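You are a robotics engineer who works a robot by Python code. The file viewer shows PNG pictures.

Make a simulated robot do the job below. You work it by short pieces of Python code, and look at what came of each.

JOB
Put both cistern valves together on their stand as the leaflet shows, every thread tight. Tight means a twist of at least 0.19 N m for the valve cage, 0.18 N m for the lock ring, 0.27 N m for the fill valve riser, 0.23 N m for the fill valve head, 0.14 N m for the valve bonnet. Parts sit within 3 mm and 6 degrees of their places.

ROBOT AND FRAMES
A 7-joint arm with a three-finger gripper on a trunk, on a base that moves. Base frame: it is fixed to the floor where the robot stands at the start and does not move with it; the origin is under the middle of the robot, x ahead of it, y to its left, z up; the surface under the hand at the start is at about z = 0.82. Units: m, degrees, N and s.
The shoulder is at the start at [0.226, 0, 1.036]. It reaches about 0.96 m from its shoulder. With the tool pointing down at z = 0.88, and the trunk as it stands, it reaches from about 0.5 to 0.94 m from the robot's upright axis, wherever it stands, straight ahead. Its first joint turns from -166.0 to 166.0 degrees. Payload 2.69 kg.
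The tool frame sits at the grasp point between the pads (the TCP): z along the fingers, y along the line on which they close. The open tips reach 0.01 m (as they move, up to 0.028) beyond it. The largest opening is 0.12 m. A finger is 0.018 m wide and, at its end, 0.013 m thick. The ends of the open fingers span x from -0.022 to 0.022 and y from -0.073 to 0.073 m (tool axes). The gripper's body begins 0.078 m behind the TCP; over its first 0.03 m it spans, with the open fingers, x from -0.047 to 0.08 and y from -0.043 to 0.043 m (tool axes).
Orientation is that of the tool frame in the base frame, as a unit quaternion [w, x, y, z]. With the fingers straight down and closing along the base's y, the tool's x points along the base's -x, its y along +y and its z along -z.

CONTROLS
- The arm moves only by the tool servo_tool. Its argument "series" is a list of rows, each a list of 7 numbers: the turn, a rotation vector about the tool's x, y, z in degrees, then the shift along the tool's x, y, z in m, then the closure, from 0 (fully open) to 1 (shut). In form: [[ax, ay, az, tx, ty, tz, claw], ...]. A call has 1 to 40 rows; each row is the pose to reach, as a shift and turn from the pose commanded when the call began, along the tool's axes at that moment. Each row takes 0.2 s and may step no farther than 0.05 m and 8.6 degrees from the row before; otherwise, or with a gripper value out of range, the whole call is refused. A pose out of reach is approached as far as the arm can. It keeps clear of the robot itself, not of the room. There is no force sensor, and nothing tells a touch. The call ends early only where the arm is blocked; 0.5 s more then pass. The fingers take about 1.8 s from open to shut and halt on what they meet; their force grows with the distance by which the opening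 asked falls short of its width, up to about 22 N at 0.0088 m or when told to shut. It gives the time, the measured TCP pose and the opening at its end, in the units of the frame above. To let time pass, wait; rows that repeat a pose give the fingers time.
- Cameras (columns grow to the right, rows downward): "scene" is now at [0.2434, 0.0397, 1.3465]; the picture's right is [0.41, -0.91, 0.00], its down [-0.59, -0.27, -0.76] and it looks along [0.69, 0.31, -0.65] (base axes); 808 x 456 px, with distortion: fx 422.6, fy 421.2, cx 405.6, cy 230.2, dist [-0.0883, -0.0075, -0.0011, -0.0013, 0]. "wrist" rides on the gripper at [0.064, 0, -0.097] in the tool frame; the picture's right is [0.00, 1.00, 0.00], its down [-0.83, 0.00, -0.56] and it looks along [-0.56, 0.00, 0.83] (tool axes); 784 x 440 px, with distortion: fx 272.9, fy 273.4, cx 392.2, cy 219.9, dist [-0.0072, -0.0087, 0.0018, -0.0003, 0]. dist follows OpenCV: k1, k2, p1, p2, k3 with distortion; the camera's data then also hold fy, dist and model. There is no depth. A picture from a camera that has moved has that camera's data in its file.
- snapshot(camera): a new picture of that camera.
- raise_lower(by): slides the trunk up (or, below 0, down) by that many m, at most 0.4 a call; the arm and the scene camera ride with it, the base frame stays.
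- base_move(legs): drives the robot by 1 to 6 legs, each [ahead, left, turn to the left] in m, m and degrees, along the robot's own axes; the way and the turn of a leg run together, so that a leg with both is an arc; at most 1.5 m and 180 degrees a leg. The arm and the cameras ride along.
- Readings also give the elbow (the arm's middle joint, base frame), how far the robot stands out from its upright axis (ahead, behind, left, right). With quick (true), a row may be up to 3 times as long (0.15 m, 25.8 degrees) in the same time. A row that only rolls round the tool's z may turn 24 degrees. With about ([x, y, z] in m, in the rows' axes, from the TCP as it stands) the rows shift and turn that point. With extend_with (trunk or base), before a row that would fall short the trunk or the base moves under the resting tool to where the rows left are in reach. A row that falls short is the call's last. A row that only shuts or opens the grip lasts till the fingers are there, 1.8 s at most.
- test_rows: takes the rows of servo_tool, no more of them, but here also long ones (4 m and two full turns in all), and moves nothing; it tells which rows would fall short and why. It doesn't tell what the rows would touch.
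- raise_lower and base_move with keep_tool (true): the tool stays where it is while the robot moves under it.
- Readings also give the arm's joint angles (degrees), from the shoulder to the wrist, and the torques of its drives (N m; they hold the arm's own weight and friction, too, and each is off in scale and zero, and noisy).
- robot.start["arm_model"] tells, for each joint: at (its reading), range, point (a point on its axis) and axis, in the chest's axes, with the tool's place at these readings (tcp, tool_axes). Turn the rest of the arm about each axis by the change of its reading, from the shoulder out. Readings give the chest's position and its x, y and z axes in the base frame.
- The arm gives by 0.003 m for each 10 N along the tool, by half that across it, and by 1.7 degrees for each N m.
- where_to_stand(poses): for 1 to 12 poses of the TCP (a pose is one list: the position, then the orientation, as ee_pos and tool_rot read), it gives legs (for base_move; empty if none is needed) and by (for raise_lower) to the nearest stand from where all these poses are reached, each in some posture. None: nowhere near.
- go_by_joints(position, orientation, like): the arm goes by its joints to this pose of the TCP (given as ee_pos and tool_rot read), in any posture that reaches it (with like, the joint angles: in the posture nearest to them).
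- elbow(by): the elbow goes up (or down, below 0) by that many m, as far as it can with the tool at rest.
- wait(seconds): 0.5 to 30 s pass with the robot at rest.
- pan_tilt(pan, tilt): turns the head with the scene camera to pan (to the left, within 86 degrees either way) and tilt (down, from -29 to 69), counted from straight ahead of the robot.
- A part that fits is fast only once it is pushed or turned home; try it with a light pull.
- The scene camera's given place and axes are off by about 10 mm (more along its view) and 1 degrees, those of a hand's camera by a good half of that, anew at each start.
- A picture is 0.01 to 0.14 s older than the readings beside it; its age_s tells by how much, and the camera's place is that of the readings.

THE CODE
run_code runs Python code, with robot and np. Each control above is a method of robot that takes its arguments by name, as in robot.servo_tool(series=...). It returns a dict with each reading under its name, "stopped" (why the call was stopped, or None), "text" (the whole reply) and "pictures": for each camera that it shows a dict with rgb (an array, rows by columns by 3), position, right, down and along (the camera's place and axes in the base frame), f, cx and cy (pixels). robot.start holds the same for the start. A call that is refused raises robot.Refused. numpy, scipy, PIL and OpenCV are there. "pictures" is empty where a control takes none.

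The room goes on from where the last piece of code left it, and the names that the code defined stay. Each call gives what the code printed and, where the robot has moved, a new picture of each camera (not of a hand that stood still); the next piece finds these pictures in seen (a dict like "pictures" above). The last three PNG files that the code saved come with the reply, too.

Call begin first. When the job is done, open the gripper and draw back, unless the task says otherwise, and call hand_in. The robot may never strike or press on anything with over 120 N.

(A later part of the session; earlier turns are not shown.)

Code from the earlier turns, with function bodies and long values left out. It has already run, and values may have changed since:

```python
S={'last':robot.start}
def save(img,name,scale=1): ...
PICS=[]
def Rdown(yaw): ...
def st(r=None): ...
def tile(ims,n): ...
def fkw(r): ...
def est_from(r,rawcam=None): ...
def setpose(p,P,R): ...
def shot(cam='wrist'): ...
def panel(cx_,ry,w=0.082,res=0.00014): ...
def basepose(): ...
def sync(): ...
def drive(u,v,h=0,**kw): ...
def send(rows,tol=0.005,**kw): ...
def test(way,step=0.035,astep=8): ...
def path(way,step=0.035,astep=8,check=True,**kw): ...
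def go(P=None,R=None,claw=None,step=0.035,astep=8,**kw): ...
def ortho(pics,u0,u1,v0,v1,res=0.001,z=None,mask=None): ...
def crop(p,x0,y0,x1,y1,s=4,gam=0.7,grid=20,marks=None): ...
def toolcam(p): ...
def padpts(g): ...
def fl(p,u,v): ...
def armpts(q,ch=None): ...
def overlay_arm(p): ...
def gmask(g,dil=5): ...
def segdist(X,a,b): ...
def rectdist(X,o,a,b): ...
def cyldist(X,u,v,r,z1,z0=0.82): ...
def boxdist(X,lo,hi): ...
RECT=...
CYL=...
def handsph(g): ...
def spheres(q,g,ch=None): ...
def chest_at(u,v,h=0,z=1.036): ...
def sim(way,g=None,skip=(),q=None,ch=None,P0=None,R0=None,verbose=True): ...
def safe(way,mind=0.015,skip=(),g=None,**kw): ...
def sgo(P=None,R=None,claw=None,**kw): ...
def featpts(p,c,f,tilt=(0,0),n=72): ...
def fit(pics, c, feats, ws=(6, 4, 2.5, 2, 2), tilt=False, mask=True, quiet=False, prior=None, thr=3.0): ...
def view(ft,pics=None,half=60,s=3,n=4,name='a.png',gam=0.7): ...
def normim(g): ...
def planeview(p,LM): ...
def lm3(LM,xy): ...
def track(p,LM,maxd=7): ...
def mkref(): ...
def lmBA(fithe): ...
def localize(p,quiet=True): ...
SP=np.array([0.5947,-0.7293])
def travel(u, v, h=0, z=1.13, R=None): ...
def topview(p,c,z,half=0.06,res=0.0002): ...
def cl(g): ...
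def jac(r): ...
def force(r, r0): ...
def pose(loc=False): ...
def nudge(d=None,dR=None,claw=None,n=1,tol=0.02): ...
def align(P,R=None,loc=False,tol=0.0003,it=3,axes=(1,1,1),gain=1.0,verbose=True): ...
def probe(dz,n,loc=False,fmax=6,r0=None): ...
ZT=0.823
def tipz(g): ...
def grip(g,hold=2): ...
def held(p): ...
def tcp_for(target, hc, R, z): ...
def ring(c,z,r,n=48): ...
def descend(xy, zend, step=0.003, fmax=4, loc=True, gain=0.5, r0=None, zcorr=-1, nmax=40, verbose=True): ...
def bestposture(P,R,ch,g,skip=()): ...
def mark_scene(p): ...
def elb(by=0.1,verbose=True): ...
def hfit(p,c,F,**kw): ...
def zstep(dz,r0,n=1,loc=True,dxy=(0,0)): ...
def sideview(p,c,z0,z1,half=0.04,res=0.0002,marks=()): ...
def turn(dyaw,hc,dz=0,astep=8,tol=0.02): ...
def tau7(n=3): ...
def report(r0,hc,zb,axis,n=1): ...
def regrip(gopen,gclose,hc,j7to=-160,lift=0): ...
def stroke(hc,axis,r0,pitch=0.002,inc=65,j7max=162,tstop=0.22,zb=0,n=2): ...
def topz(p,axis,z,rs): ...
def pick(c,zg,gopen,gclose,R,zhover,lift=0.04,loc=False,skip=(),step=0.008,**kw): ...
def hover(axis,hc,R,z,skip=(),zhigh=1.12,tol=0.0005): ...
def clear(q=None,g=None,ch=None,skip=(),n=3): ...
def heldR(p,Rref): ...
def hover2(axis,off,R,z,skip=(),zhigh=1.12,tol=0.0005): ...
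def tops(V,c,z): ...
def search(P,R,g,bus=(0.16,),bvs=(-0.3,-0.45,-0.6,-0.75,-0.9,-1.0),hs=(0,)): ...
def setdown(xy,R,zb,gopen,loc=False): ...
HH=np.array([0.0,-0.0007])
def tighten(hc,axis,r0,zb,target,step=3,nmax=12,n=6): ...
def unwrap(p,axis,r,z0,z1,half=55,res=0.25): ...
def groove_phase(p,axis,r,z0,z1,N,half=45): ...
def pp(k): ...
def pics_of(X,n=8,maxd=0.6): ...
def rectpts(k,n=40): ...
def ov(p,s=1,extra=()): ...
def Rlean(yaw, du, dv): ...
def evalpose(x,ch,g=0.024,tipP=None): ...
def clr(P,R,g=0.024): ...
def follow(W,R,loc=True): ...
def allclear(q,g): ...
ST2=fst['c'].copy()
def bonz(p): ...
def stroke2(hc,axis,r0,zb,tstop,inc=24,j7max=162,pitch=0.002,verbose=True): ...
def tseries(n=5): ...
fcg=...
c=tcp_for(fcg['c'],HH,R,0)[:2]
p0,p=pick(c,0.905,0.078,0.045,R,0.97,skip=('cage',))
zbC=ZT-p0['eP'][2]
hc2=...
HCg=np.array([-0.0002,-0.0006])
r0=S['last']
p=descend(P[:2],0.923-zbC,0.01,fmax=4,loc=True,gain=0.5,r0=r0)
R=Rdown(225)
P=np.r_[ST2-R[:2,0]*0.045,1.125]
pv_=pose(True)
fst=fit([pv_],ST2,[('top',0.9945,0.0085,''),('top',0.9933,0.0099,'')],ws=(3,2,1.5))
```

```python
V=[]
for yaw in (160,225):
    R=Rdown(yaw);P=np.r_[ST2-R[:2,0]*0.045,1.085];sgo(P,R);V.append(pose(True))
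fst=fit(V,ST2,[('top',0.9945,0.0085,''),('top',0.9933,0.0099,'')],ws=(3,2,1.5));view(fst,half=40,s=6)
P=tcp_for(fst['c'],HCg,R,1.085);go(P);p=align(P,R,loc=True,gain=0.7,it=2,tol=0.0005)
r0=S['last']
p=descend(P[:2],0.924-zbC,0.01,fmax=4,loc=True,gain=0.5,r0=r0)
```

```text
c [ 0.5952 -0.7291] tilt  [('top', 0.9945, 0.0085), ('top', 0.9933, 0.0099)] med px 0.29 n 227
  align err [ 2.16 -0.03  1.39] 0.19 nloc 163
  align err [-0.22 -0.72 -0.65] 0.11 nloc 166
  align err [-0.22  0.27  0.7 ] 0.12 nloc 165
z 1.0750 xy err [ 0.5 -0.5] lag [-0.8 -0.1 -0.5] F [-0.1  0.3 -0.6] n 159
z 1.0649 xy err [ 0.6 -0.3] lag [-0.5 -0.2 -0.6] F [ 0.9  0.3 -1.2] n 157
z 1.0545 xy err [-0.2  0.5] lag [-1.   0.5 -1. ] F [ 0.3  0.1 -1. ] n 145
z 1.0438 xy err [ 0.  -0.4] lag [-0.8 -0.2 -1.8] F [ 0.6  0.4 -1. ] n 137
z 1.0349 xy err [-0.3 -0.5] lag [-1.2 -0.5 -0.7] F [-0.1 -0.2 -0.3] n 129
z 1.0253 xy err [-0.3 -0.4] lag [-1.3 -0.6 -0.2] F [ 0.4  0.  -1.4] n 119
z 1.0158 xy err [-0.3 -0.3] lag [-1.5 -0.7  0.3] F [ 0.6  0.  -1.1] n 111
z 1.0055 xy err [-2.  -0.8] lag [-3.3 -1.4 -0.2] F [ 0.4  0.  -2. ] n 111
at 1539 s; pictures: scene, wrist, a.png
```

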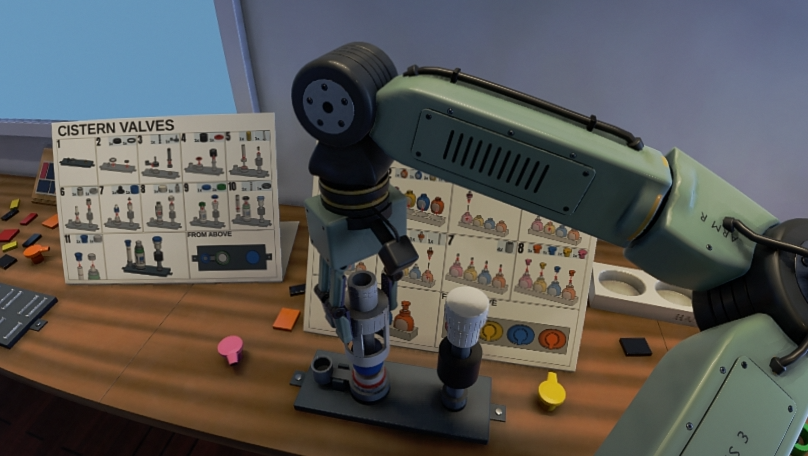

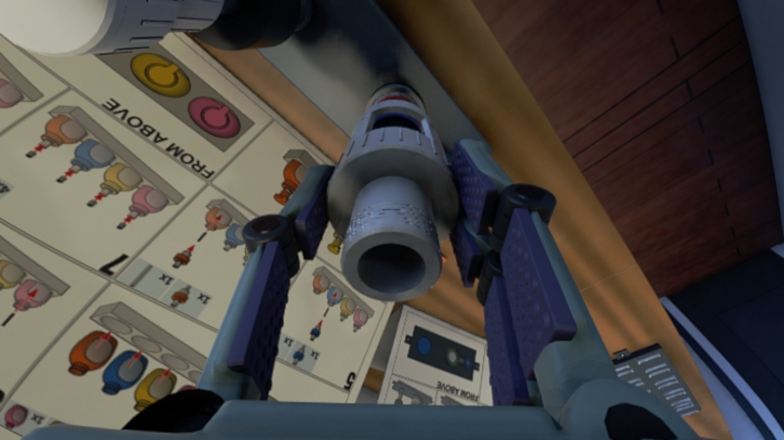

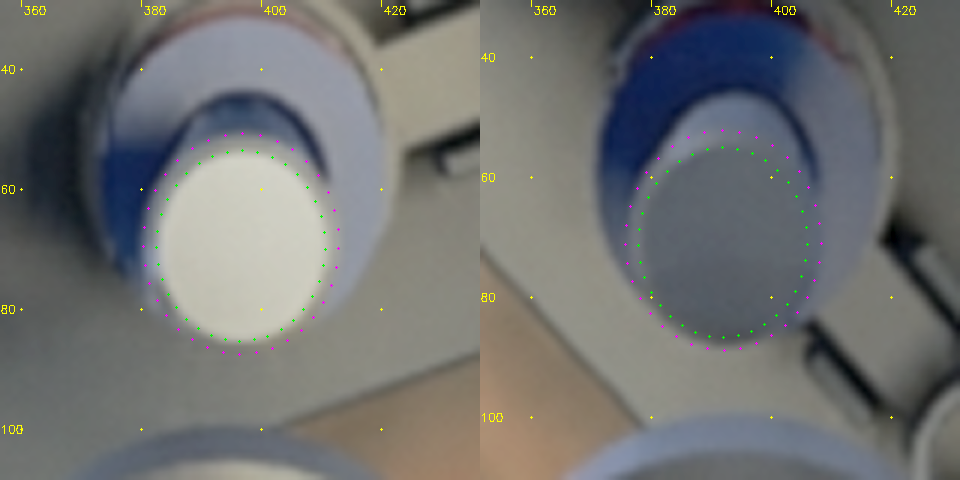

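```python
p=align(np.r_[P[:2],p['eP'][2]],R,loc=True,gain=0.6,it=2,tol=0.0005,axes=(1,1,0))
r0=S['last']
p=descend(P[:2],0.908-zbC,0.002,fmax=3.5,loc=True,gain=0.5,r0=r0)
if p['eP'][2]<0.909-zbC:
    P=tcp_for(SP,HCg,R,0)
    p=descend(P[:2],0.870-zbC,0.005,fmax=4,loc=True,gain=0.5,r0=r0)
print('bottom',p['eP'][2]+zbC)
```

```text
align err [1.96 0.8  0.  ] 0.20 nloc 111
  align err [ 0.48  0.63 -0.  ] 0.14 nloc 110
  align err [-0.55 -0.69 -0.  ] 0.15 nloc 110
z 1.0042 xy err [0.6 0.7] lag [-1.9 -0.3  0.5] F [-0.1  0.   1.2] n 109
z 1.0018 xy err [ 0.9 -0.3] lag [-1.3 -1.   0.1] F [0.  0.1 0.5] n 108
z 1.0007 xy err [ 0.9 -0.2] lag [-0.8 -1.1  1. ] F [-0.  -0.   0.7] n 109
z 0.9985 xy err [-0.2  0.7] lag [-1.5 -0.3  0.8] F [0.2 0.  0.2] n 106
z 0.9967 xy err [-0.2  0.7] lag [-1.6  0.1  1. ] F [ 0.1 -0.2  0.8] n 102
z 0.9945 xy err [ 0.1 -0.3] lag [-1.4 -0.6  0.8] F [ 0.1 -0.1  0.2] n 102
z 0.9927 xy err [-0.  -0.3] lag [-1.4 -0.7  1. ] F [ 0.1 -0.1  0.7] n 102
z 0.9903 xy err [-0.2  0.6] lag [-1.7  0.   0.6] F [ 0.1 -0.   0.2] n 99
z 0.9848 xy err [ 0.6 -1.2] lag [-1.2 -1.6  0.1] F [ 0.1  0.1 -0.1] n 93
z 0.9799 xy err [0.6 0.2] lag [-0.9 -0.7  0.2] F [ 0.2 -0.3  0.8] n 92
z 0.9756 xy err [-0.5  0.3] lag [-1.7 -0.6  0.9] F [ 0.   0.  -0.3] n 91
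z 0.9703 xy err [0.9 0.5] lag [-0.5 -0.2  0.7] F [ 0.7  0.5 -2. ] n 90
z 0.9653 xy err [0.9 0.3] lag [-0.1 -0.2  0.6] F [ 0.3 -0.2  1.6] n 87
z 0.9608 xy err [ 0.2 -0.4] lag [-0.4 -0.8  1.1] F [ 0.5  0.3 -0.2] n 85
z 0.9551 xy err [0.1 0.7] lag [-0.4  0.2  0.4] F [ 0.2  0.  -0.2] n 84
z 0.9521 xy err [ 0.1 -0.1] lag [-0.3 -0.3  0.6] F [ 0.3 -0.2 -0.2] n 80
bottom 0.8701556272368897
at 1549 s; pictures: scene, wrist
```

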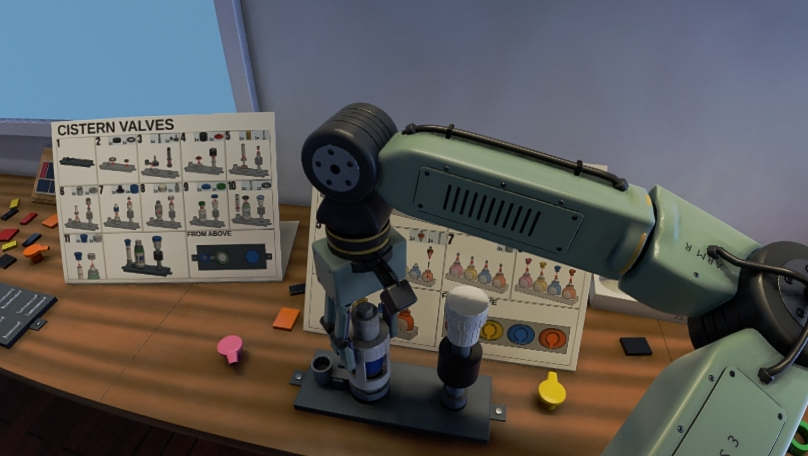

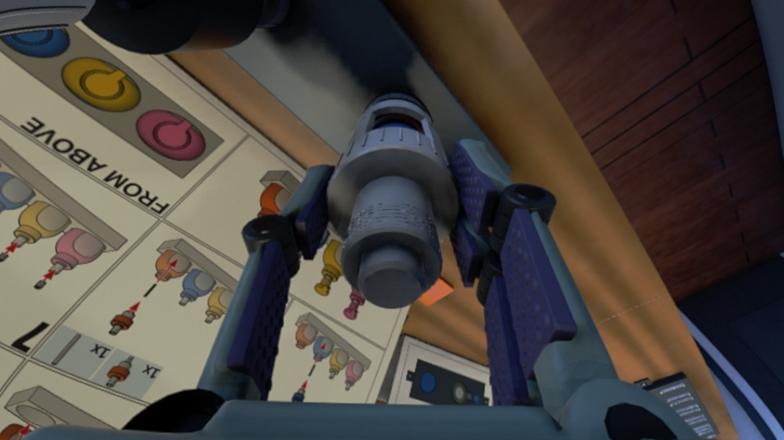

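```python
r0=S['last']
p=descend(P[:2],0.855-zbC,0.0012,fmax=4,loc=True,gain=0.4,r0=r0)
print('bottom',p['eP'][2]+zbC)
p,t=stroke(HCg,SP,r0,pitch=0.002,inc=42,tstop=0.25,zb=zbC)
sim([(S['P']-[0,0,0.008],Rdown(y),None) for y in (150,210,240,270,300,340,400)],g=0.075,skip=('flush','flushfloat'));
```

```text
z 0.9510 xy err [ 0.2 -0.2] lag [-0.2 -0.4  0.7] F [0.  0.2 1.4] n 81
z 0.9499 xy err [ 0.2 -0.2] lag [-0.1 -0.5  0.8] F [0.  0.  1.1] n 79
z 0.9487 xy err [ 0.1 -0.1] lag [-0.1 -0.5  0.8] F [-0.1  0.4  0.6] n 77
z 0.9469 xy err [-0.2  0.2] lag [-0.4 -0.3  0.2] F [-0.8  0.8 -1.8] n 73
z 0.9468 xy err [-0.2  0.1] lag [-0.5 -0.2  1.3] F [-0.9  0.5  1.2] n 73
z 0.9467 xy err [-0.4  0.1] lag [-0.7 -0.2  2.4] F [2.  0.6 3.9] n 74
z 0.9468 xy err [-0.3  0.1] lag [-0.8 -0.1  3.7] F [ 0.1 -0.1 10.3] n 73
contact
bottom 0.8648862339901043
j7 38.1 yaw 225.1 ylag 0.43 bottom 0.8649 ax err [-0.3  0.1] zlag 3.7 F [ 0.1 -0.1 10.3] t7 0.070 gap 0.0552 n 74
j7 77.7 yaw 183.1 ylag 0.35 bottom 0.8645 ax err [-0.2  0.2] zlag 3.5 F [3.1 1.1 6.8] t7 0.100 gap 0.0552 n 52
j7 119.7 yaw 140.8 ylag 0.10 bottom 0.8640 ax err [-0. -0.] zlag 3.3 F [ 2.4 -0.1  7.7] t7 0.115 gap 0.0552 n 41
j7 160.4 yaw 99.0 ylag 0.25 bottom 0.8638 ax err [-0.2  0. ] zlag 3.3 F [ 0.2 -2.1  8.5] t7 0.065 gap 0.0552 n 61
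stroke 126 deg, dz -1.08 mm
sim [(0.005, 'fill', 'hand'), (0.033, 'fillfloat', 'fing'), (0.066, 'rib0', 'hand')] q [  37.   85.  -63.  126.  102. -115. -131.] err 0.0
at 1558 s; pictures: scene, wrist
```

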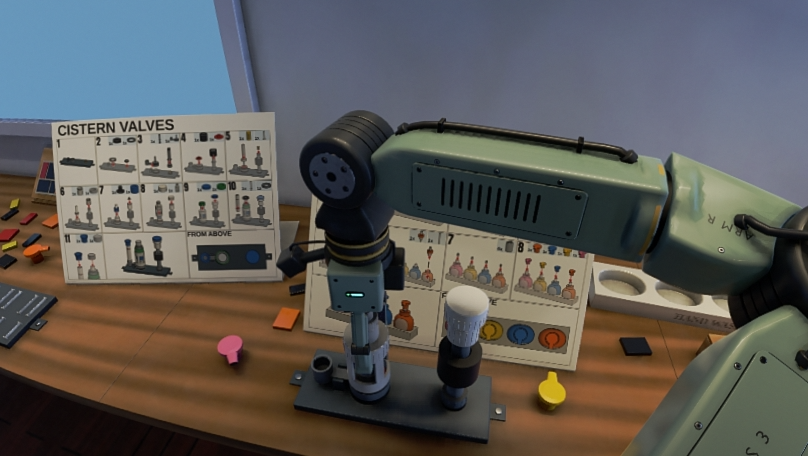

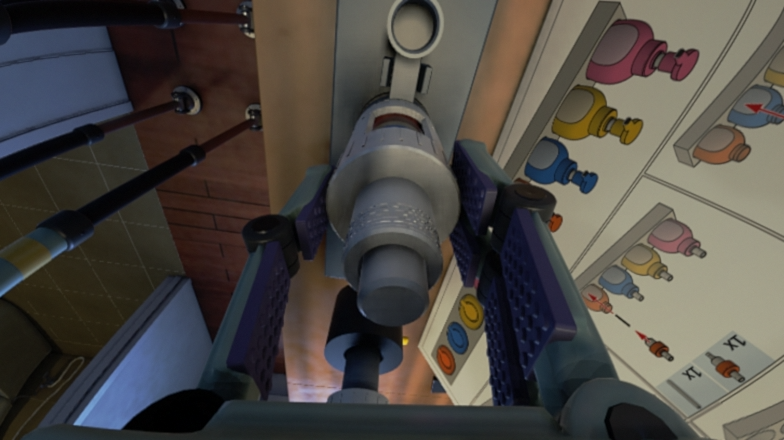

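```python
p=zstep(0.0025,r0,2)
nudge([0,0,-0.0018]);print(clear(skip=('flush','flushfloat')))
def cagez(p): return topz(p,SP,p['eP'][2]+zbC+0.116,[0.015])
print('neck top',cagez(pose(True)))
for k in range(4):
    r0=regrip(0.072,0.045,HCg,j7to=25)
    p,ts=stroke2(HCg,SP,r0,zbC,0.2,inc=34);print('neck top',cagez(p),clear(skip=('flush','flushfloat'),n=1))
    if ts[-1]>0.2: break
```

```text
cmd 0.9449 est [ 0.594  -0.7292  0.9458] lag [-0.6 -0.3  0.9] F [0.  0.  0.2] gap 0.0552 n 61
cmd 0.9474 est [ 0.594  -0.7293  0.9458] lag [-0.6 -0.3 -1.6] F [ 0.3  0.9 -6. ] gap 0.0552 n 61
[(0.044, 'fill', 'hand'), (0.078, 'fillfloat', 'fing'), (0.081, 'stand', 'fing')]
neck top 0.9802491463380275
j7 161.4 yaw 98.9 ylag 0.19 bottom 0.8630 ax err [-0.4  0.8] zlag 0.1 F [1.9 2.  2.6] t7 0.100 gap 0.0557 n 61
turned 135 dz -1.02 [ 0.06 -0.    0.1   0.05]
neck top 0.9797485754205497 [(0.043, 'fill', 'hand')]
j7 160.2 yaw 99.5 ylag 0.27 bottom 0.8625 ax err [-0.3  0.3] zlag 0.3 F [4.6 1.4 4.3] t7 0.080 gap 0.0551 n 61
turned 136 dz -0.99 [0.03 0.03 0.1  0.02]
neck top 0.978877445175747 [(0.045, 'fill', 'hand')]
j7 161.4 yaw 98.5 ylag 0.01 bottom 0.8626 ax err [-0.2 -0.2] zlag 1.2 F [2.4 0.1 4.2] t7 0.120 gap 0.0552 n 64
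turned 136 dz -0.95 [0.02 0.06 0.06 0.06]
neck top 0.9781081998214928 [(0.044, 'fill', 'hand')]
j7 160.5 yaw 99.2 ylag 0.08 bottom 0.8608 ax err [ 0.1 -0.2] zlag 0.1 F [-0.2 -0.6  3.5] t7 0.100 gap 0.0551 n 60
turned 136 dz -1.20 [0.03 0.08 0.08 0.05]
neck top 0.9771467421409132 [(0.043, 'fill', 'hand')]
at 1606 s; pictures: scene, wrist
```

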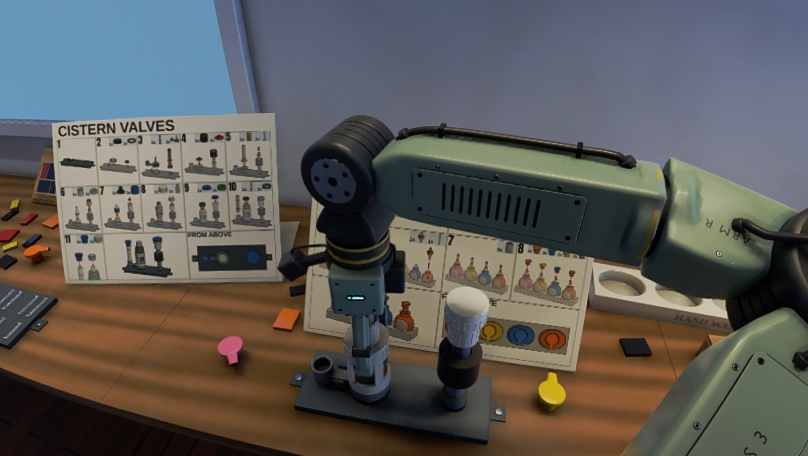

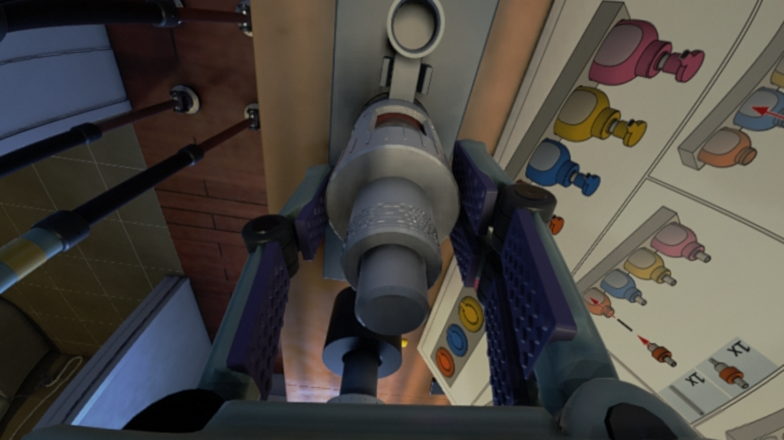

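```python
for k in range(7):
    r0=regrip(0.072,0.045,HCg,j7to=25)
    p,ts=stroke2(HCg,SP,r0,zbC,0.18,inc=23);print('neck top',cagez(p),clear(skip=('flush','flushfloat'),n=1))
    if ts[-1]>0.18: break
```

```text
j7 160.7 yaw 98.4 ylag 0.12 bottom 0.8602 ax err [-0.3  0.4] zlag 0.3 F [1.9 3.3 0.1] t7 0.080 gap 0.0555 n 57
turned 136 dz -1.02 [ 0.06 -0.02  0.06  0.02  0.02  0.02]
neck top 0.9767869507124883 [(0.044, 'fill', 'hand')]
j7 160.9 yaw 98.5 ylag 0.24 bottom 0.8594 ax err [-0.1  0.1] zlag 0.3 F [2.1 0.5 1.4] t7 0.070 gap 0.0548 n 58
turned 136 dz -0.91 [0.06 0.02 0.06 0.02 0.08 0.02]
neck top 0.9757927799494848 [(0.042, 'fill', 'hand')]
j7 161.9 yaw 98.2 ylag 0.48 bottom 0.8591 ax err [-0.3  0.8] zlag 0.7 F [1.2 3.7 0.3] t7 0.390 gap 0.0561 n 56
turned 137 dz -0.97 [0.05 0.05 0.06 0.02 0.18 0.34]
neck top 0.9751732593693895 [(0.042, 'fill', 'hand')]
at 1641 s; pictures: scene, wrist
```

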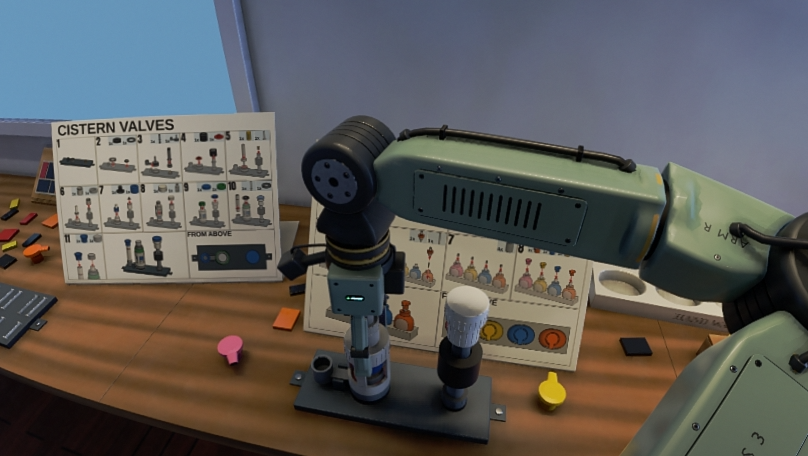

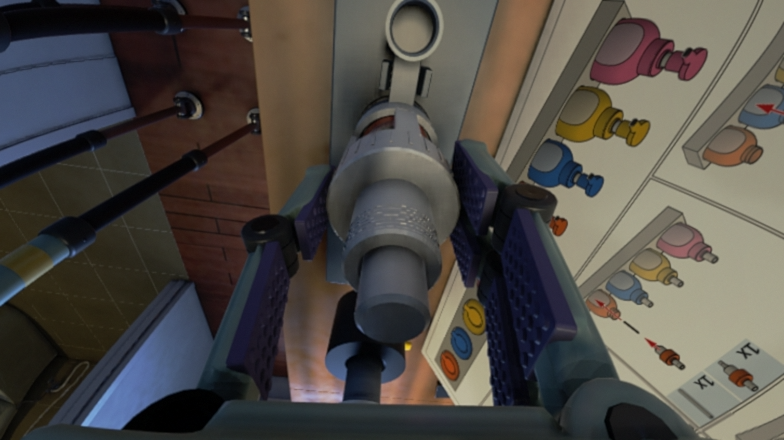

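```python
print(tseries(6).round(2))
grip(0.075);turn(80,HCg);go([S['P'][0],S['P'][1],1.06],step=0.02)
CYL['flushcage']=(SP[0],SP[1],0.029,0.941);CYL['flushneck']=(SP[0],SP[1],0.017,0.976);del CYL['flushfloat']
sgo([0.60,-0.66,1.10],Rdown(180))
ps=shot('scene');save(crop(ps,280,260,520,456,5,0.6),'b.png')
BC=np.array([0.9537,-0.5911])
o=pics_of(np.r_[BC,0.83],8,0.7);print([(round(a[0],2),a[1]) for a in o])
save(tile([crop(PICS[i],uv[0]-40,uv[1]-40,uv[0]+40,uv[1]+40,5,0.6) for d,i,uv in o],4),'a.png')
```

```text
[0.34 0.38 0.34 0.36 0.38 0.34]
gap 0.0743
[(np.float64(0.18), 567), (np.float64(0.18), 566), (np.float64(0.19), 564), (np.float64(0.19), 565), (np.float64(0.19), 563), (np.float64(0.2), 562), (np.float64(0.2), 568), (np.float64(0.21), 560)]
at 1650 s; pictures: scene, wrist, b.png, a.png
```

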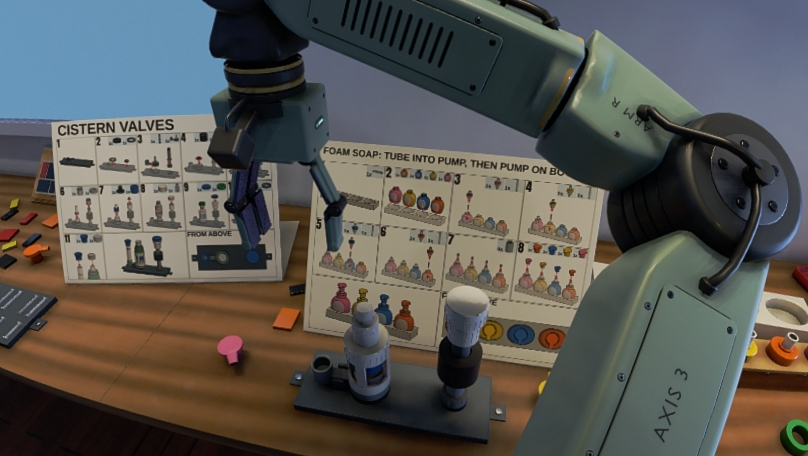

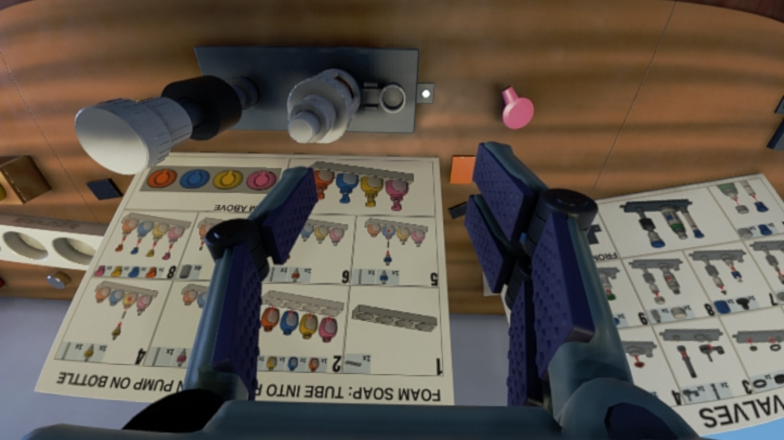

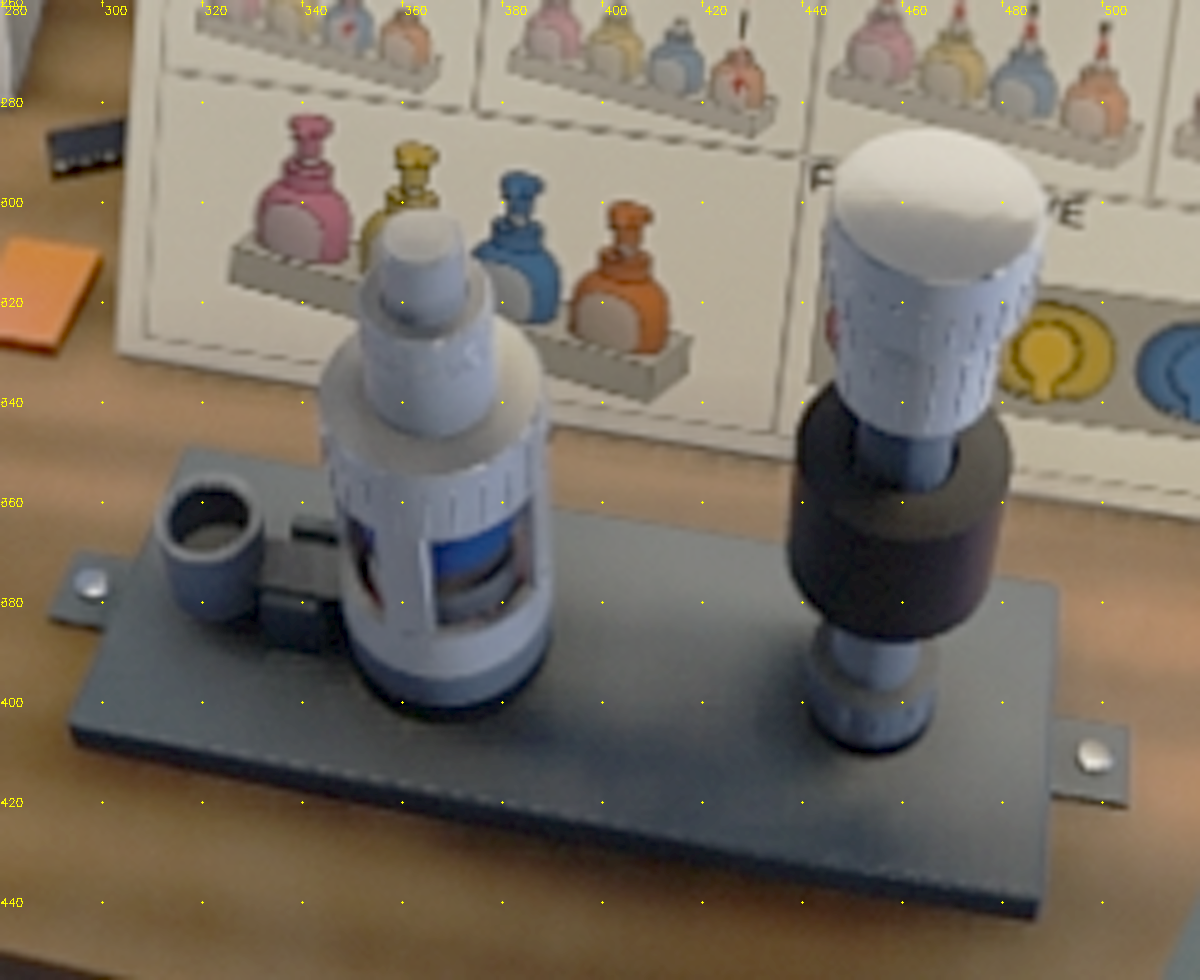

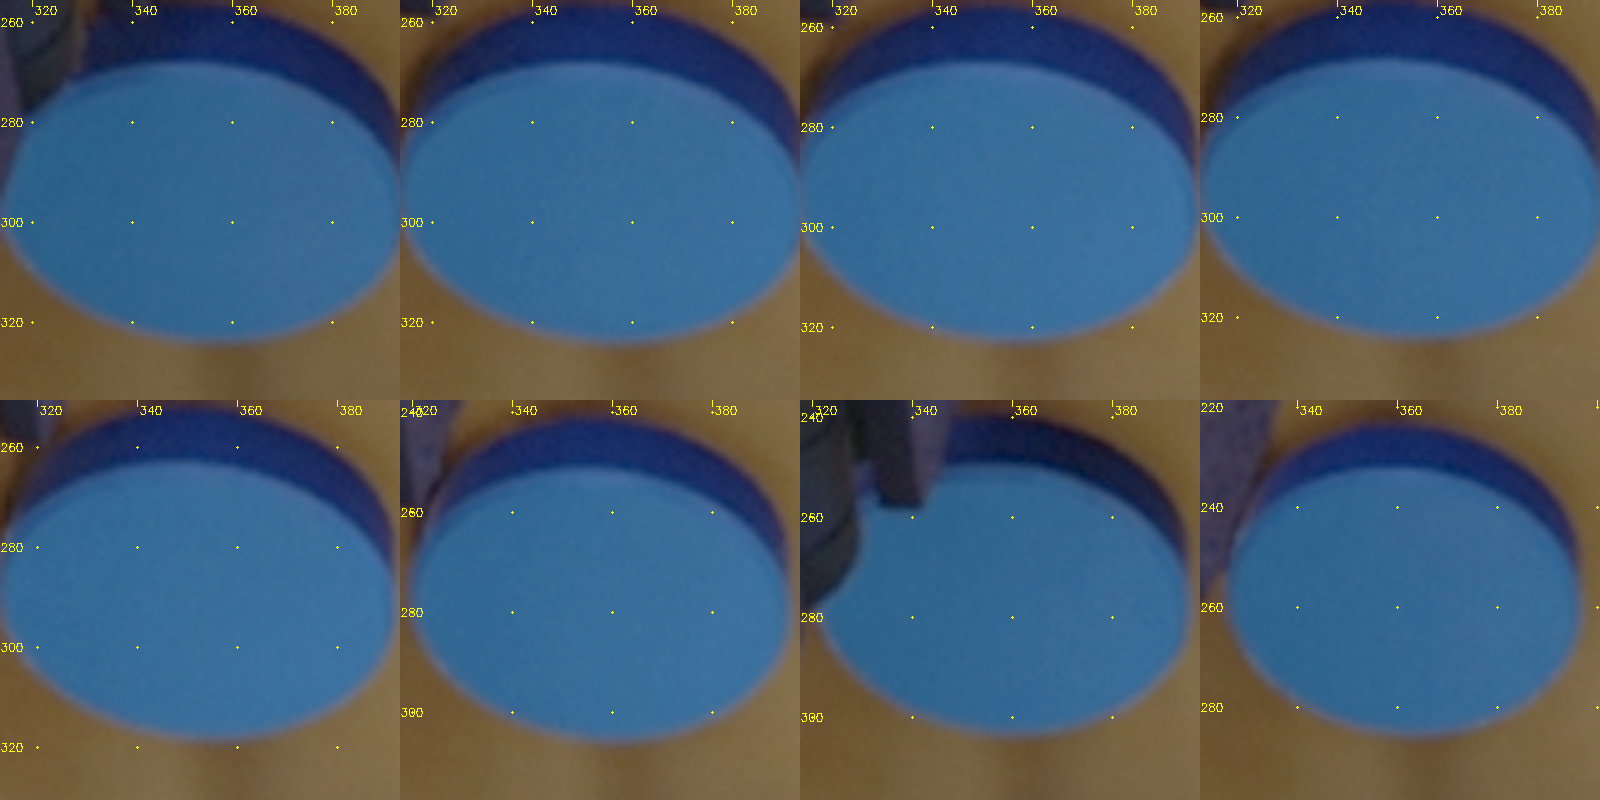

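```python
fbc=fit([PICS[i] for i in (567,564,562,560,556,152)],BC,[('top',0.8325,0.0265,'zr'),('near',0.823,0.0265,'r')],ws=(4,3,2,2))
RECT['cistbase']=(np.array([0.6861,-0.1105,0.826]),np.array([0.0942,-0.4072,0]),np.array([0.19,0.044,0]))
for yaw,du in ((180,0),(225,0),(270,0),(180,-4),(270,-3)):
    print('yaw',yaw,du);search(np.r_[BC,0.85],Rlean(yaw,du,0),0.066,bus=(0.155,),bvs=(-0.3,-0.45,-0.6,-0.75,-0.9))
```

```text
c [ 0.9539 -0.5911] tilt  [('top', np.float64(0.832), np.float64(0.0266)), ('near', 0.823, np.float64(0.0269))] med px 0.30 n 567
yaw 180 0
0.155 -0.3 0 [-0.033, -0.015, 0.002, 0.015] ([(0.015, 'soap', 'fore'), (0.019, 'wall', 'hand')], array([  44.,  123., -147.,   65.,  150.,  -66.,  -11.]))
0.155 -0.45 0 [-0.038, -0.016, 0.002, 0.012] ([(0.012, 'soap', 'fore'), (0.019, 'wall', 'hand')], array([  45.,  124., -129.,   82.,  134.,  -64.,   14.]))
0.155 -0.6 0 [-0.037, -0.011, 0.006, 0.017] ([(0.017, 'soap', 'fore'), (0.019, 'wall', 'hand')], array([  33.,  124., -125.,   86.,  131.,  -64.,   32.]))
0.155 -0.75 0 [-0.039, -0.006, 0.013, 0.019] ([(0.019, 'wall', 'hand'), (0.023, 'soap', 'fore')], array([  14.,  124., -130.,   80.,  135.,  -64.,   43.]))
0.155 -0.9 0 [-0.04, -0.004, 0.013, 0.018] ([(0.018, 'soap', 'fore'), (0.019, 'wall', 'hand')], array([ -12.,  122., -147.,   63.,  150.,  -67.,   44.]))
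yaw 225 0
0.155 -0.3 0 [-0.033, -0.015, 0.002, 0.015] ([(0.015, 'soap', 'fore'), (0.022, 'wall', 'hand')], array([  44.,  123., -147.,   65.,  150.,  -66.,  -56.]))
0.155 -0.45 0 [-0.038, -0.016, 0.002, 0.012] ([(0.012, 'soap', 'fore'), (0.022, 'wall', 'hand')], array([  45.,  124., -129.,   82.,  134.,  -64.,  -31.]))
0.155 -0.6 0 [-0.037, -0.011, 0.006, 0.017] ([(0.017, 'soap', 'fore'), (0.022, 'wall', 'hand')], array([  33.,  124., -125.,   86.,  131.,  -64.,  -13.]))
0.155 -0.75 0 [-0.039, -0.006, 0.013, 0.022] ([(0.022, 'wall', 'hand'), (0.023, 'soap', 'fore')], array([  14.,  124., -130.,   80.,  135.,  -64.,   -2.]))
0.155 -0.9 0 [-0.04, -0.004, 0.013, 0.018] ([(0.018, 'soap', 'fore'), (0.022, 'wall', 'wrist')], array([ -12.,  122., -147.,   63.,  150.,  -67.,   -1.]))
yaw 270 0
0.155 -0.3 0 [-0.033, -0.015, 0.002, 0.011] ([(0.011, 'wall', 'fing'), (0.015, 'soap', 'fore')], array([  44.,  123., -147.,   65.,  150.,  -66., -101.]))
0.155 -0.45 0 [-0.038, -0.016, 0.002, 0.011] ([(0.011, 'wall', 'fing'), (0.012, 'soap', 'fore')], array([  45.,  124., -129.,   82.,  134.,  -64.,  -76.]))
0.155 -0.6 0 [-0.037, -0.011, 0.006, 0.011] ([(0.011, 'wall', 'fing'), (0.017, 'soap', 'fore')], array([  33.,  124., -125.,   86.,  131.,  -64.,  -58.]))
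0.155 -0.75 0 [-0.039, -0.006, 0.011, 0.011] ([(0.011, 'wall', 'fing'), (0.023, 'soap', 'fore')], array([  14.,  124., -130.,   80.,  135.,  -64.,  -47.]))
0.155 -0.9 0 [-0.04, -0.004, 0.011, 0.011] ([(0.011, 'wall', 'fing'), (0.018, 'soap', 'fore')], array([ -12.,  122., -147.,   63.,  150.,  -67.,  -46.]))
yaw 180 -4
0.155 -0.3 0 [-0.039, -0.021, -0.005, 0.009] ([(0.009, 'soap', 'fore'), (0.026, 'wall', 'hand')], array([  48.,  124., -143.,   70.,  147.,  -60.,   -9.]))
0.155 -0.45 0 [-0.032, -0.018, -0.005, 0.005] ([(0.005, 'soap', 'fore'), (0.026, 'wall', 'hand')], array([  48.,  124., -125.,   86.,  130.,  -60.,   17.]))
0.155 -0.6 0 [-0.037, -0.014, 0.002, 0.011] ([(0.011, 'soap', 'fore'), (0.026, 'wall', 'hand')], array([  36.,  124., -121.,   90.,  126.,  -61.,   36.]))
0.155 -0.75 0 [-0.037, -0.008, 0.009, 0.018] ([(0.018, 'soap', 'fore'), (0.026, 'wall', 'hand')], array([  17.,  124., -126.,   85.,  129.,  -62.,   48.]))
0.155 -0.9 0 [-0.038, -0.006, 0.01, 0.017] ([(0.017, 'soap', 'fore'), (0.026, 'wall', 'hand')], array([ -11.,  124., -147.,   68.,  147.,  -62.,   47.]))
yaw 270 -3
0.155 -0.3 0 [-0.037, -0.02, -0.004, 0.011] ([(0.011, 'soap', 'fore'), (0.013, 'wall', 'fing')], array([  47.,  124., -144.,   69.,  148.,  -61., -100.]))
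0.155 -0.45 0 [-0.035, -0.016, -0.003, 0.006] ([(0.006, 'soap', 'fore'), (0.013, 'wall', 'fing')], array([  47.,  124., -126.,   85.,  131.,  -61.,  -73.]))
0.155 -0.6 0 [-0.038, -0.013, 0.003, 0.013] ([(0.013, 'soap', 'fore'), (0.013, 'wall', 'fing')], array([  36.,  124., -122.,   89.,  127.,  -62.,  -55.]))
0.155 -0.75 0 [-0.037, -0.007, 0.01, 0.013] ([(0.013, 'wall', 'fing'), (0.019, 'soap', 'fore')], array([  16.,  124., -127.,   84.,  130.,  -62.,  -44.]))
0.155 -0.9 0 [-0.039, -0.006, 0.011, 0.013] ([(0.013, 'wall', 'fing'), (0.017, 'soap', 'fore')], array([ -11.,  123., -147.,   66.,  148.,  -63.,  -44.]))
at 1650 s; pictures: none, as the robot has not moved
```

```python
travel(0.15,-0.77,R=Rdown(180))
S['last']=robot.pan_tilt(pan=15,tilt=30)
R=Rdown(225);BC=fbc['c'].copy()
sgo([0.78,-0.62,1.14],R,cl(0.066));elb(0.1)
sgo([BC[0]-0.002,BC[1],1.14],R);elb(0.1)
for z in (1.06,0.99,0.94):
    sgo([BC[0]-0.002,BC[1],z],R,mind=0.012);elb(0.1)
p=pose();fbc2=fit([p],BC,[('top',0.832,0.0266,''),('near',0.823,0.0269,'')]);view(fbc2,half=60,s=5)
print(allclear(S['last']['joint angles'],0.066),clear())
```

```text
t 1653.6 P [ 0.732  -0.6871  1.134 ] yaw -179.9 zax [-0.002  0.001 -1.   ] gap 0.0743 stop None
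   j [44.0, 114.5, -53.5, 103.6, 126.0, -115.4, 74.4] tau [0.61, 12.88, 8.46, -3.25, 0.41, 0.08, 0.07] base [ 0.151 -0.773] -1.8 elb [ 0.621 -0.986  1.196] trunk [-0.606, 0.008]
elbow z 1.2298 j [  33.  122.  -65.   91.  125. -110.   25.] dP [-0.5 -0.9  0.4] None [(0.036, 'soap', 'fing'), (0.058, 'fill', 'upper')]
STOPPED: None err [-0.8 -5.4  0.2] 0.2
Traceback (most recent call last):
  File "code27", line 6, in sgo
    def sgo(P=None,R=None,claw=None,**kw): return safe([(P,R,claw)],**kw)
                                                  ~~~~^^^^^^^^^^^^^^^^^^^
  File "code27", line 5, in safe
    return path(way,**kw)
  File "code21", line 9, in path
    return send(rows,**kw)
  File "code20", line 15, in send
    print('STOPPED:',r['stopped'],'err',((Pe-S['P'])*1000).round(1),round(ae,1));S['aim']=(S['P'],S['R']);sync();raise Stop(r['stopped'])
                                                                                                                 ^^^^^^^^^^^^^^^^^^^^^^^^
Stop: None
at 1659 s; pictures: scene, wrist
```

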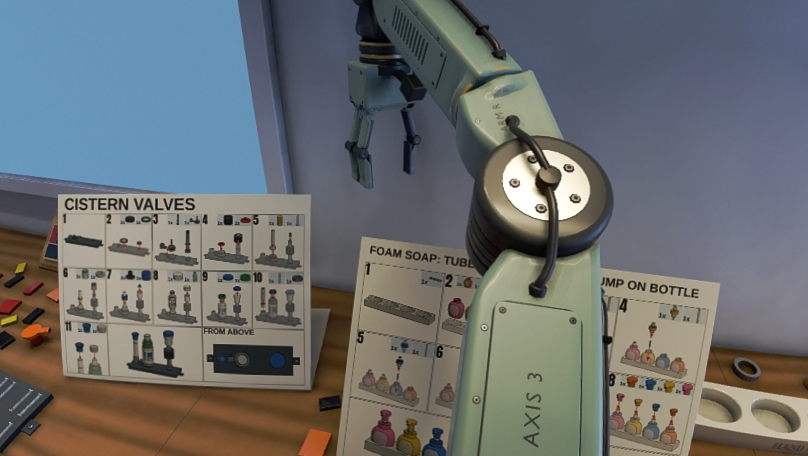

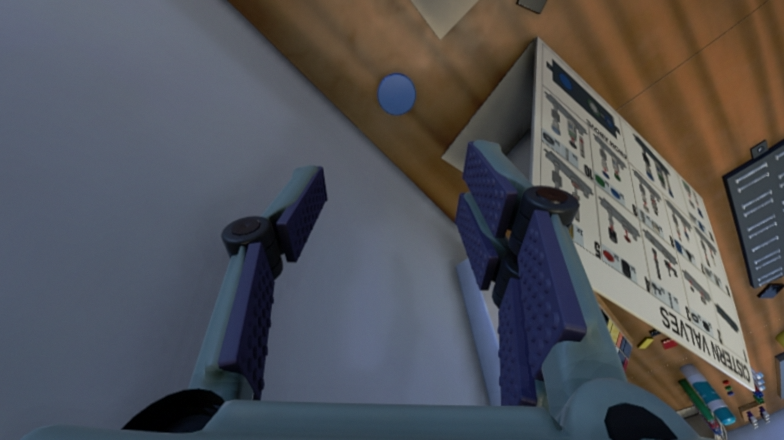

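```python
elb(0.1)
for z in (1.06,0.99,0.94):
    sgo([BC[0]-0.002,BC[1],z],R,mind=0.012,tol=0.008);elb(0.1)
p=pose();fbc2=fit([p],BC,[('top',0.832,0.0266,''),('near',0.823,0.0269,'')]);view(fbc2,half=60,s=5)
print(allclear(S['last']['joint angles'],0.066),clear())
```

```text
elbow z 1.2196 j [   6.  121.  -87.   44.  111. -114.   -4.] dP [ 0.5  1.2 -0. ] None [(0.024, 'wall', 'hand'), (0.054, 'fill', 'upper')]
elbow z 1.2233 j [  12.  123. -100.   59.  124.  -99.    0.] dP [1.2 3.9 1.4] None [(0.023, 'wall', 'wrist'), (0.05, 'cist', 'fing')]
elbow z 1.2129 j [  15.  123. -106.   68.  126.  -89.    2.] dP [0.3 3.2 3.9] None [(0.023, 'wall', 'wrist'), (0.046, 'fill', 'upper')]
elbow z 1.2089 j [  15.  122. -113.   72.  128.  -81.    2.] dP [1.3 1.9 0.1] None [(0.023, 'wall', 'wrist'), (0.044, 'fill', 'upper')]
c [ 0.9537 -0.5904] tilt  [('top', 0.832, 0.0266), ('near', 0.823, 0.0269)] med px 0.43 n 110
[(0.044, ('fill', 'upper')), (0.058, ('soap', 'hand')), (0.061, ('cist', 'hand')), (0.068, ('cist', 'fing')), (0.069, ('soap', 'fore')), (0.07, ('cist', 'wrist'))] [(0.023, 'wall', 'wrist'), (0.044, 'fill', 'upper'), (0.058, 'soap', 'hand')]
at 1665 s; pictures: scene, wrist, a.png
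```

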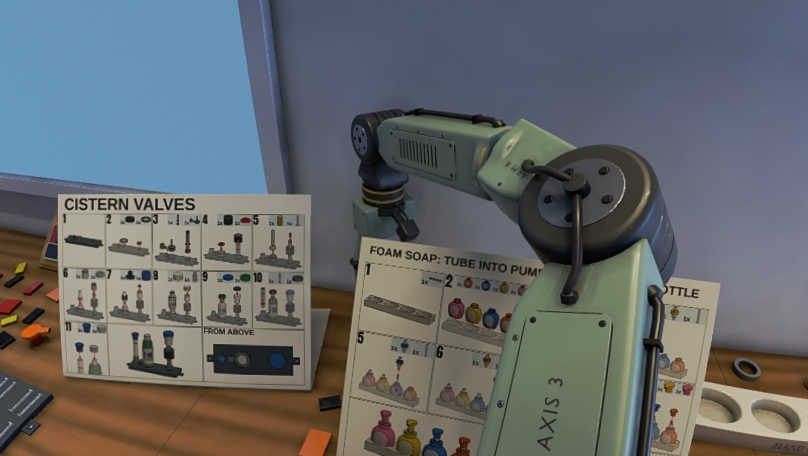

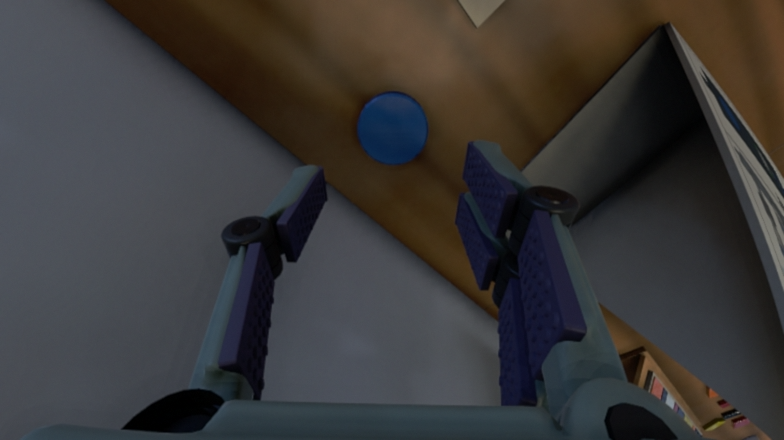

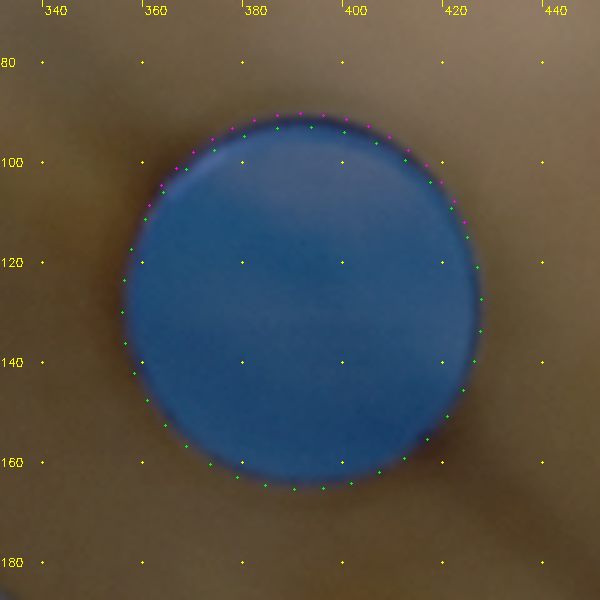

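```python
c=tcp_for(fbc2['c'],HH,R,0)[:2]
for z in (0.90,0.87):
    sgo([c[0],c[1],z],R,mind=0.012,tol=0.008);elb(0.1)
p=align(np.r_[c,0.866],R,it=3,tol=0.0006,gain=0.7)
fbc2=fit([p],fbc2['c'],[('top',0.832,0.0266,''),('near',0.823,0.0269,'')]);c=tcp_for(fbc2['c'],HH,R,0)[:2]
r0=S['last'];p=descend(c,0.852,0.005,fmax=4,loc=False,r0=r0);print(clear())
p=descend(c,0.8455,0.001,fmax=2.5,loc=False,r0=r0,gain=0.3);print(clear())
```

```text
elbow z 1.2087 j [  13.  123. -120.   74.  131.  -75.    1.] dP [1.8 1.6 1.6] None [(0.019, 'wall', 'wrist'), (0.044, 'fill', 'upper')]
elbow z 1.2103 j [  10.  124. -127.   76.  135.  -69.   -1.] dP [1.1 3.2 1.9] None [(0.02, 'wall', 'wrist'), (0.032, 'soap', 'fore')]
  align err [-0.88 -3.19 -5.87] 0.26 nloc None
  align err [ 0.62 -0.85 -0.37] 0.39 nloc None
  align err [-0.56 -0.84 -1.3 ] 0.42 nloc None
  align err [ 0.39 -1.45  0.09] 0.30 nloc None
c [ 0.9536 -0.5892] tilt  [('top', 0.832, 0.0266), ('near', 0.823, 0.0269)] med px 0.38 n 109
z 0.8602 xy err [ 0.7 -0.6] lag [1.  4.1 0.4] F [-0.  -0.4 -1.1] n None
z 0.8554 xy err [-0.2  0.6] lag [0.5 5.  0.7] F [-0.2 -0.6 -0.4] n None
z 0.8510 xy err [-0.   0.6] lag [ 0.5  5.3 -0.3] F [ 0.2 -0.8 -0.7] n None
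[(0.009, 'soap', 'fore'), (0.021, 'wall', 'wrist'), (0.028, 'fill', 'upper')]
z 0.8503 xy err [1.1 1. ] lag [ 1.7  5.9 -0. ] F [ 0.3 -0.7 -0.8] n None
z 0.8493 xy err [-0. -0.] lag [ 0.9  5.1 -0. ] F [ 0.2 -1.  -0.4] n None
z 0.8476 xy err [-0.3 -0.3] lag [ 0.6  4.9 -0.7] F [ 0.4 -0.8 -0.9] n None
z 0.8465 xy err [0.4 0.1] lag [ 1.2  5.2 -0.8] F [ 1.  -0.6 -1.4] n None
z 0.8463 xy err [0.4 0.3] lag [1.3 5.4 0. ] F [ 0.6 -0.9 -1.9] n None
z 0.8464 xy err [0.2 0.7] lag [1.3 5.9 0.9] F [ 0.4 -1.3 -0.2] n None
z 0.8462 xy err [0.3 0.5] lag [1.3 5.9 1.6] F [ 1.1 -0.1  2.4] n None
z 0.8462 xy err [0.2 0.6] lag [1.4 6.1 2.3] F [1.2 0.3 1.7] n None
z 0.8462 xy err [0.3 0.4] lag [1.5 6.2 3. ] F [0.3 0.2 4.7] n None
contact
[(-0.009, 'soap', 'fore'), (0.009, 'fill', 'upper'), (0.02, 'wall', 'wrist')]
at 1676 s; pictures: scene, wrist
```

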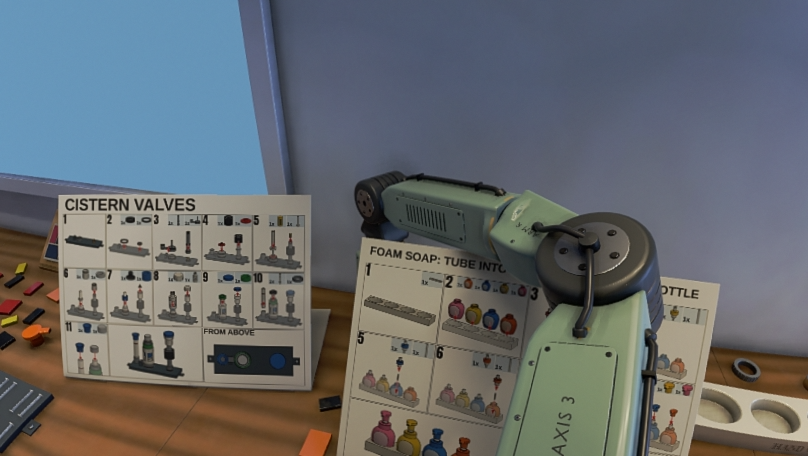

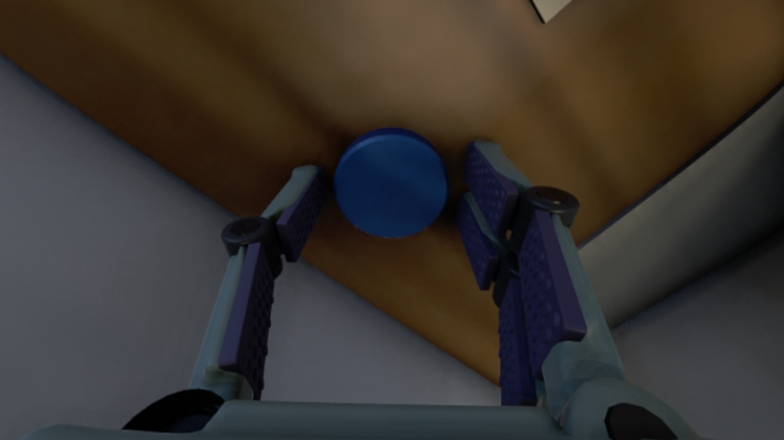

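```python
print(np.array(S['last']['joint torques'])-r0['joint torques'],S['last']['joint angles'])
psA=shot('scene')
elb(0.1)
p=pose();print(p['eP'],force(S['last'],r0))
psB=shot('scene')
save(tile([crop(a,340,160,740,360,3,0.7) for a in (psA,psB)],1),'a.png')
```

```text
[ 0.69 -3.56 -0.29  2.08 -0.37 -0.11 -0.1 ] [16.8, 110.4, -108.8, 77.0, 114.6, -77.3, 7.5]
elbow z 1.2058 j [   8.  124. -132.   77.  137.  -65.   -2.] dP [2.1 5.8 3.6] None [(0.018, 'soap', 'fore'), (0.021, 'wall', 'hand')]
[ 0.955  -0.5902  0.8466] [-0.3535  1.309   5.2428]
at 1677 s; pictures: scene, wrist, a.png
```

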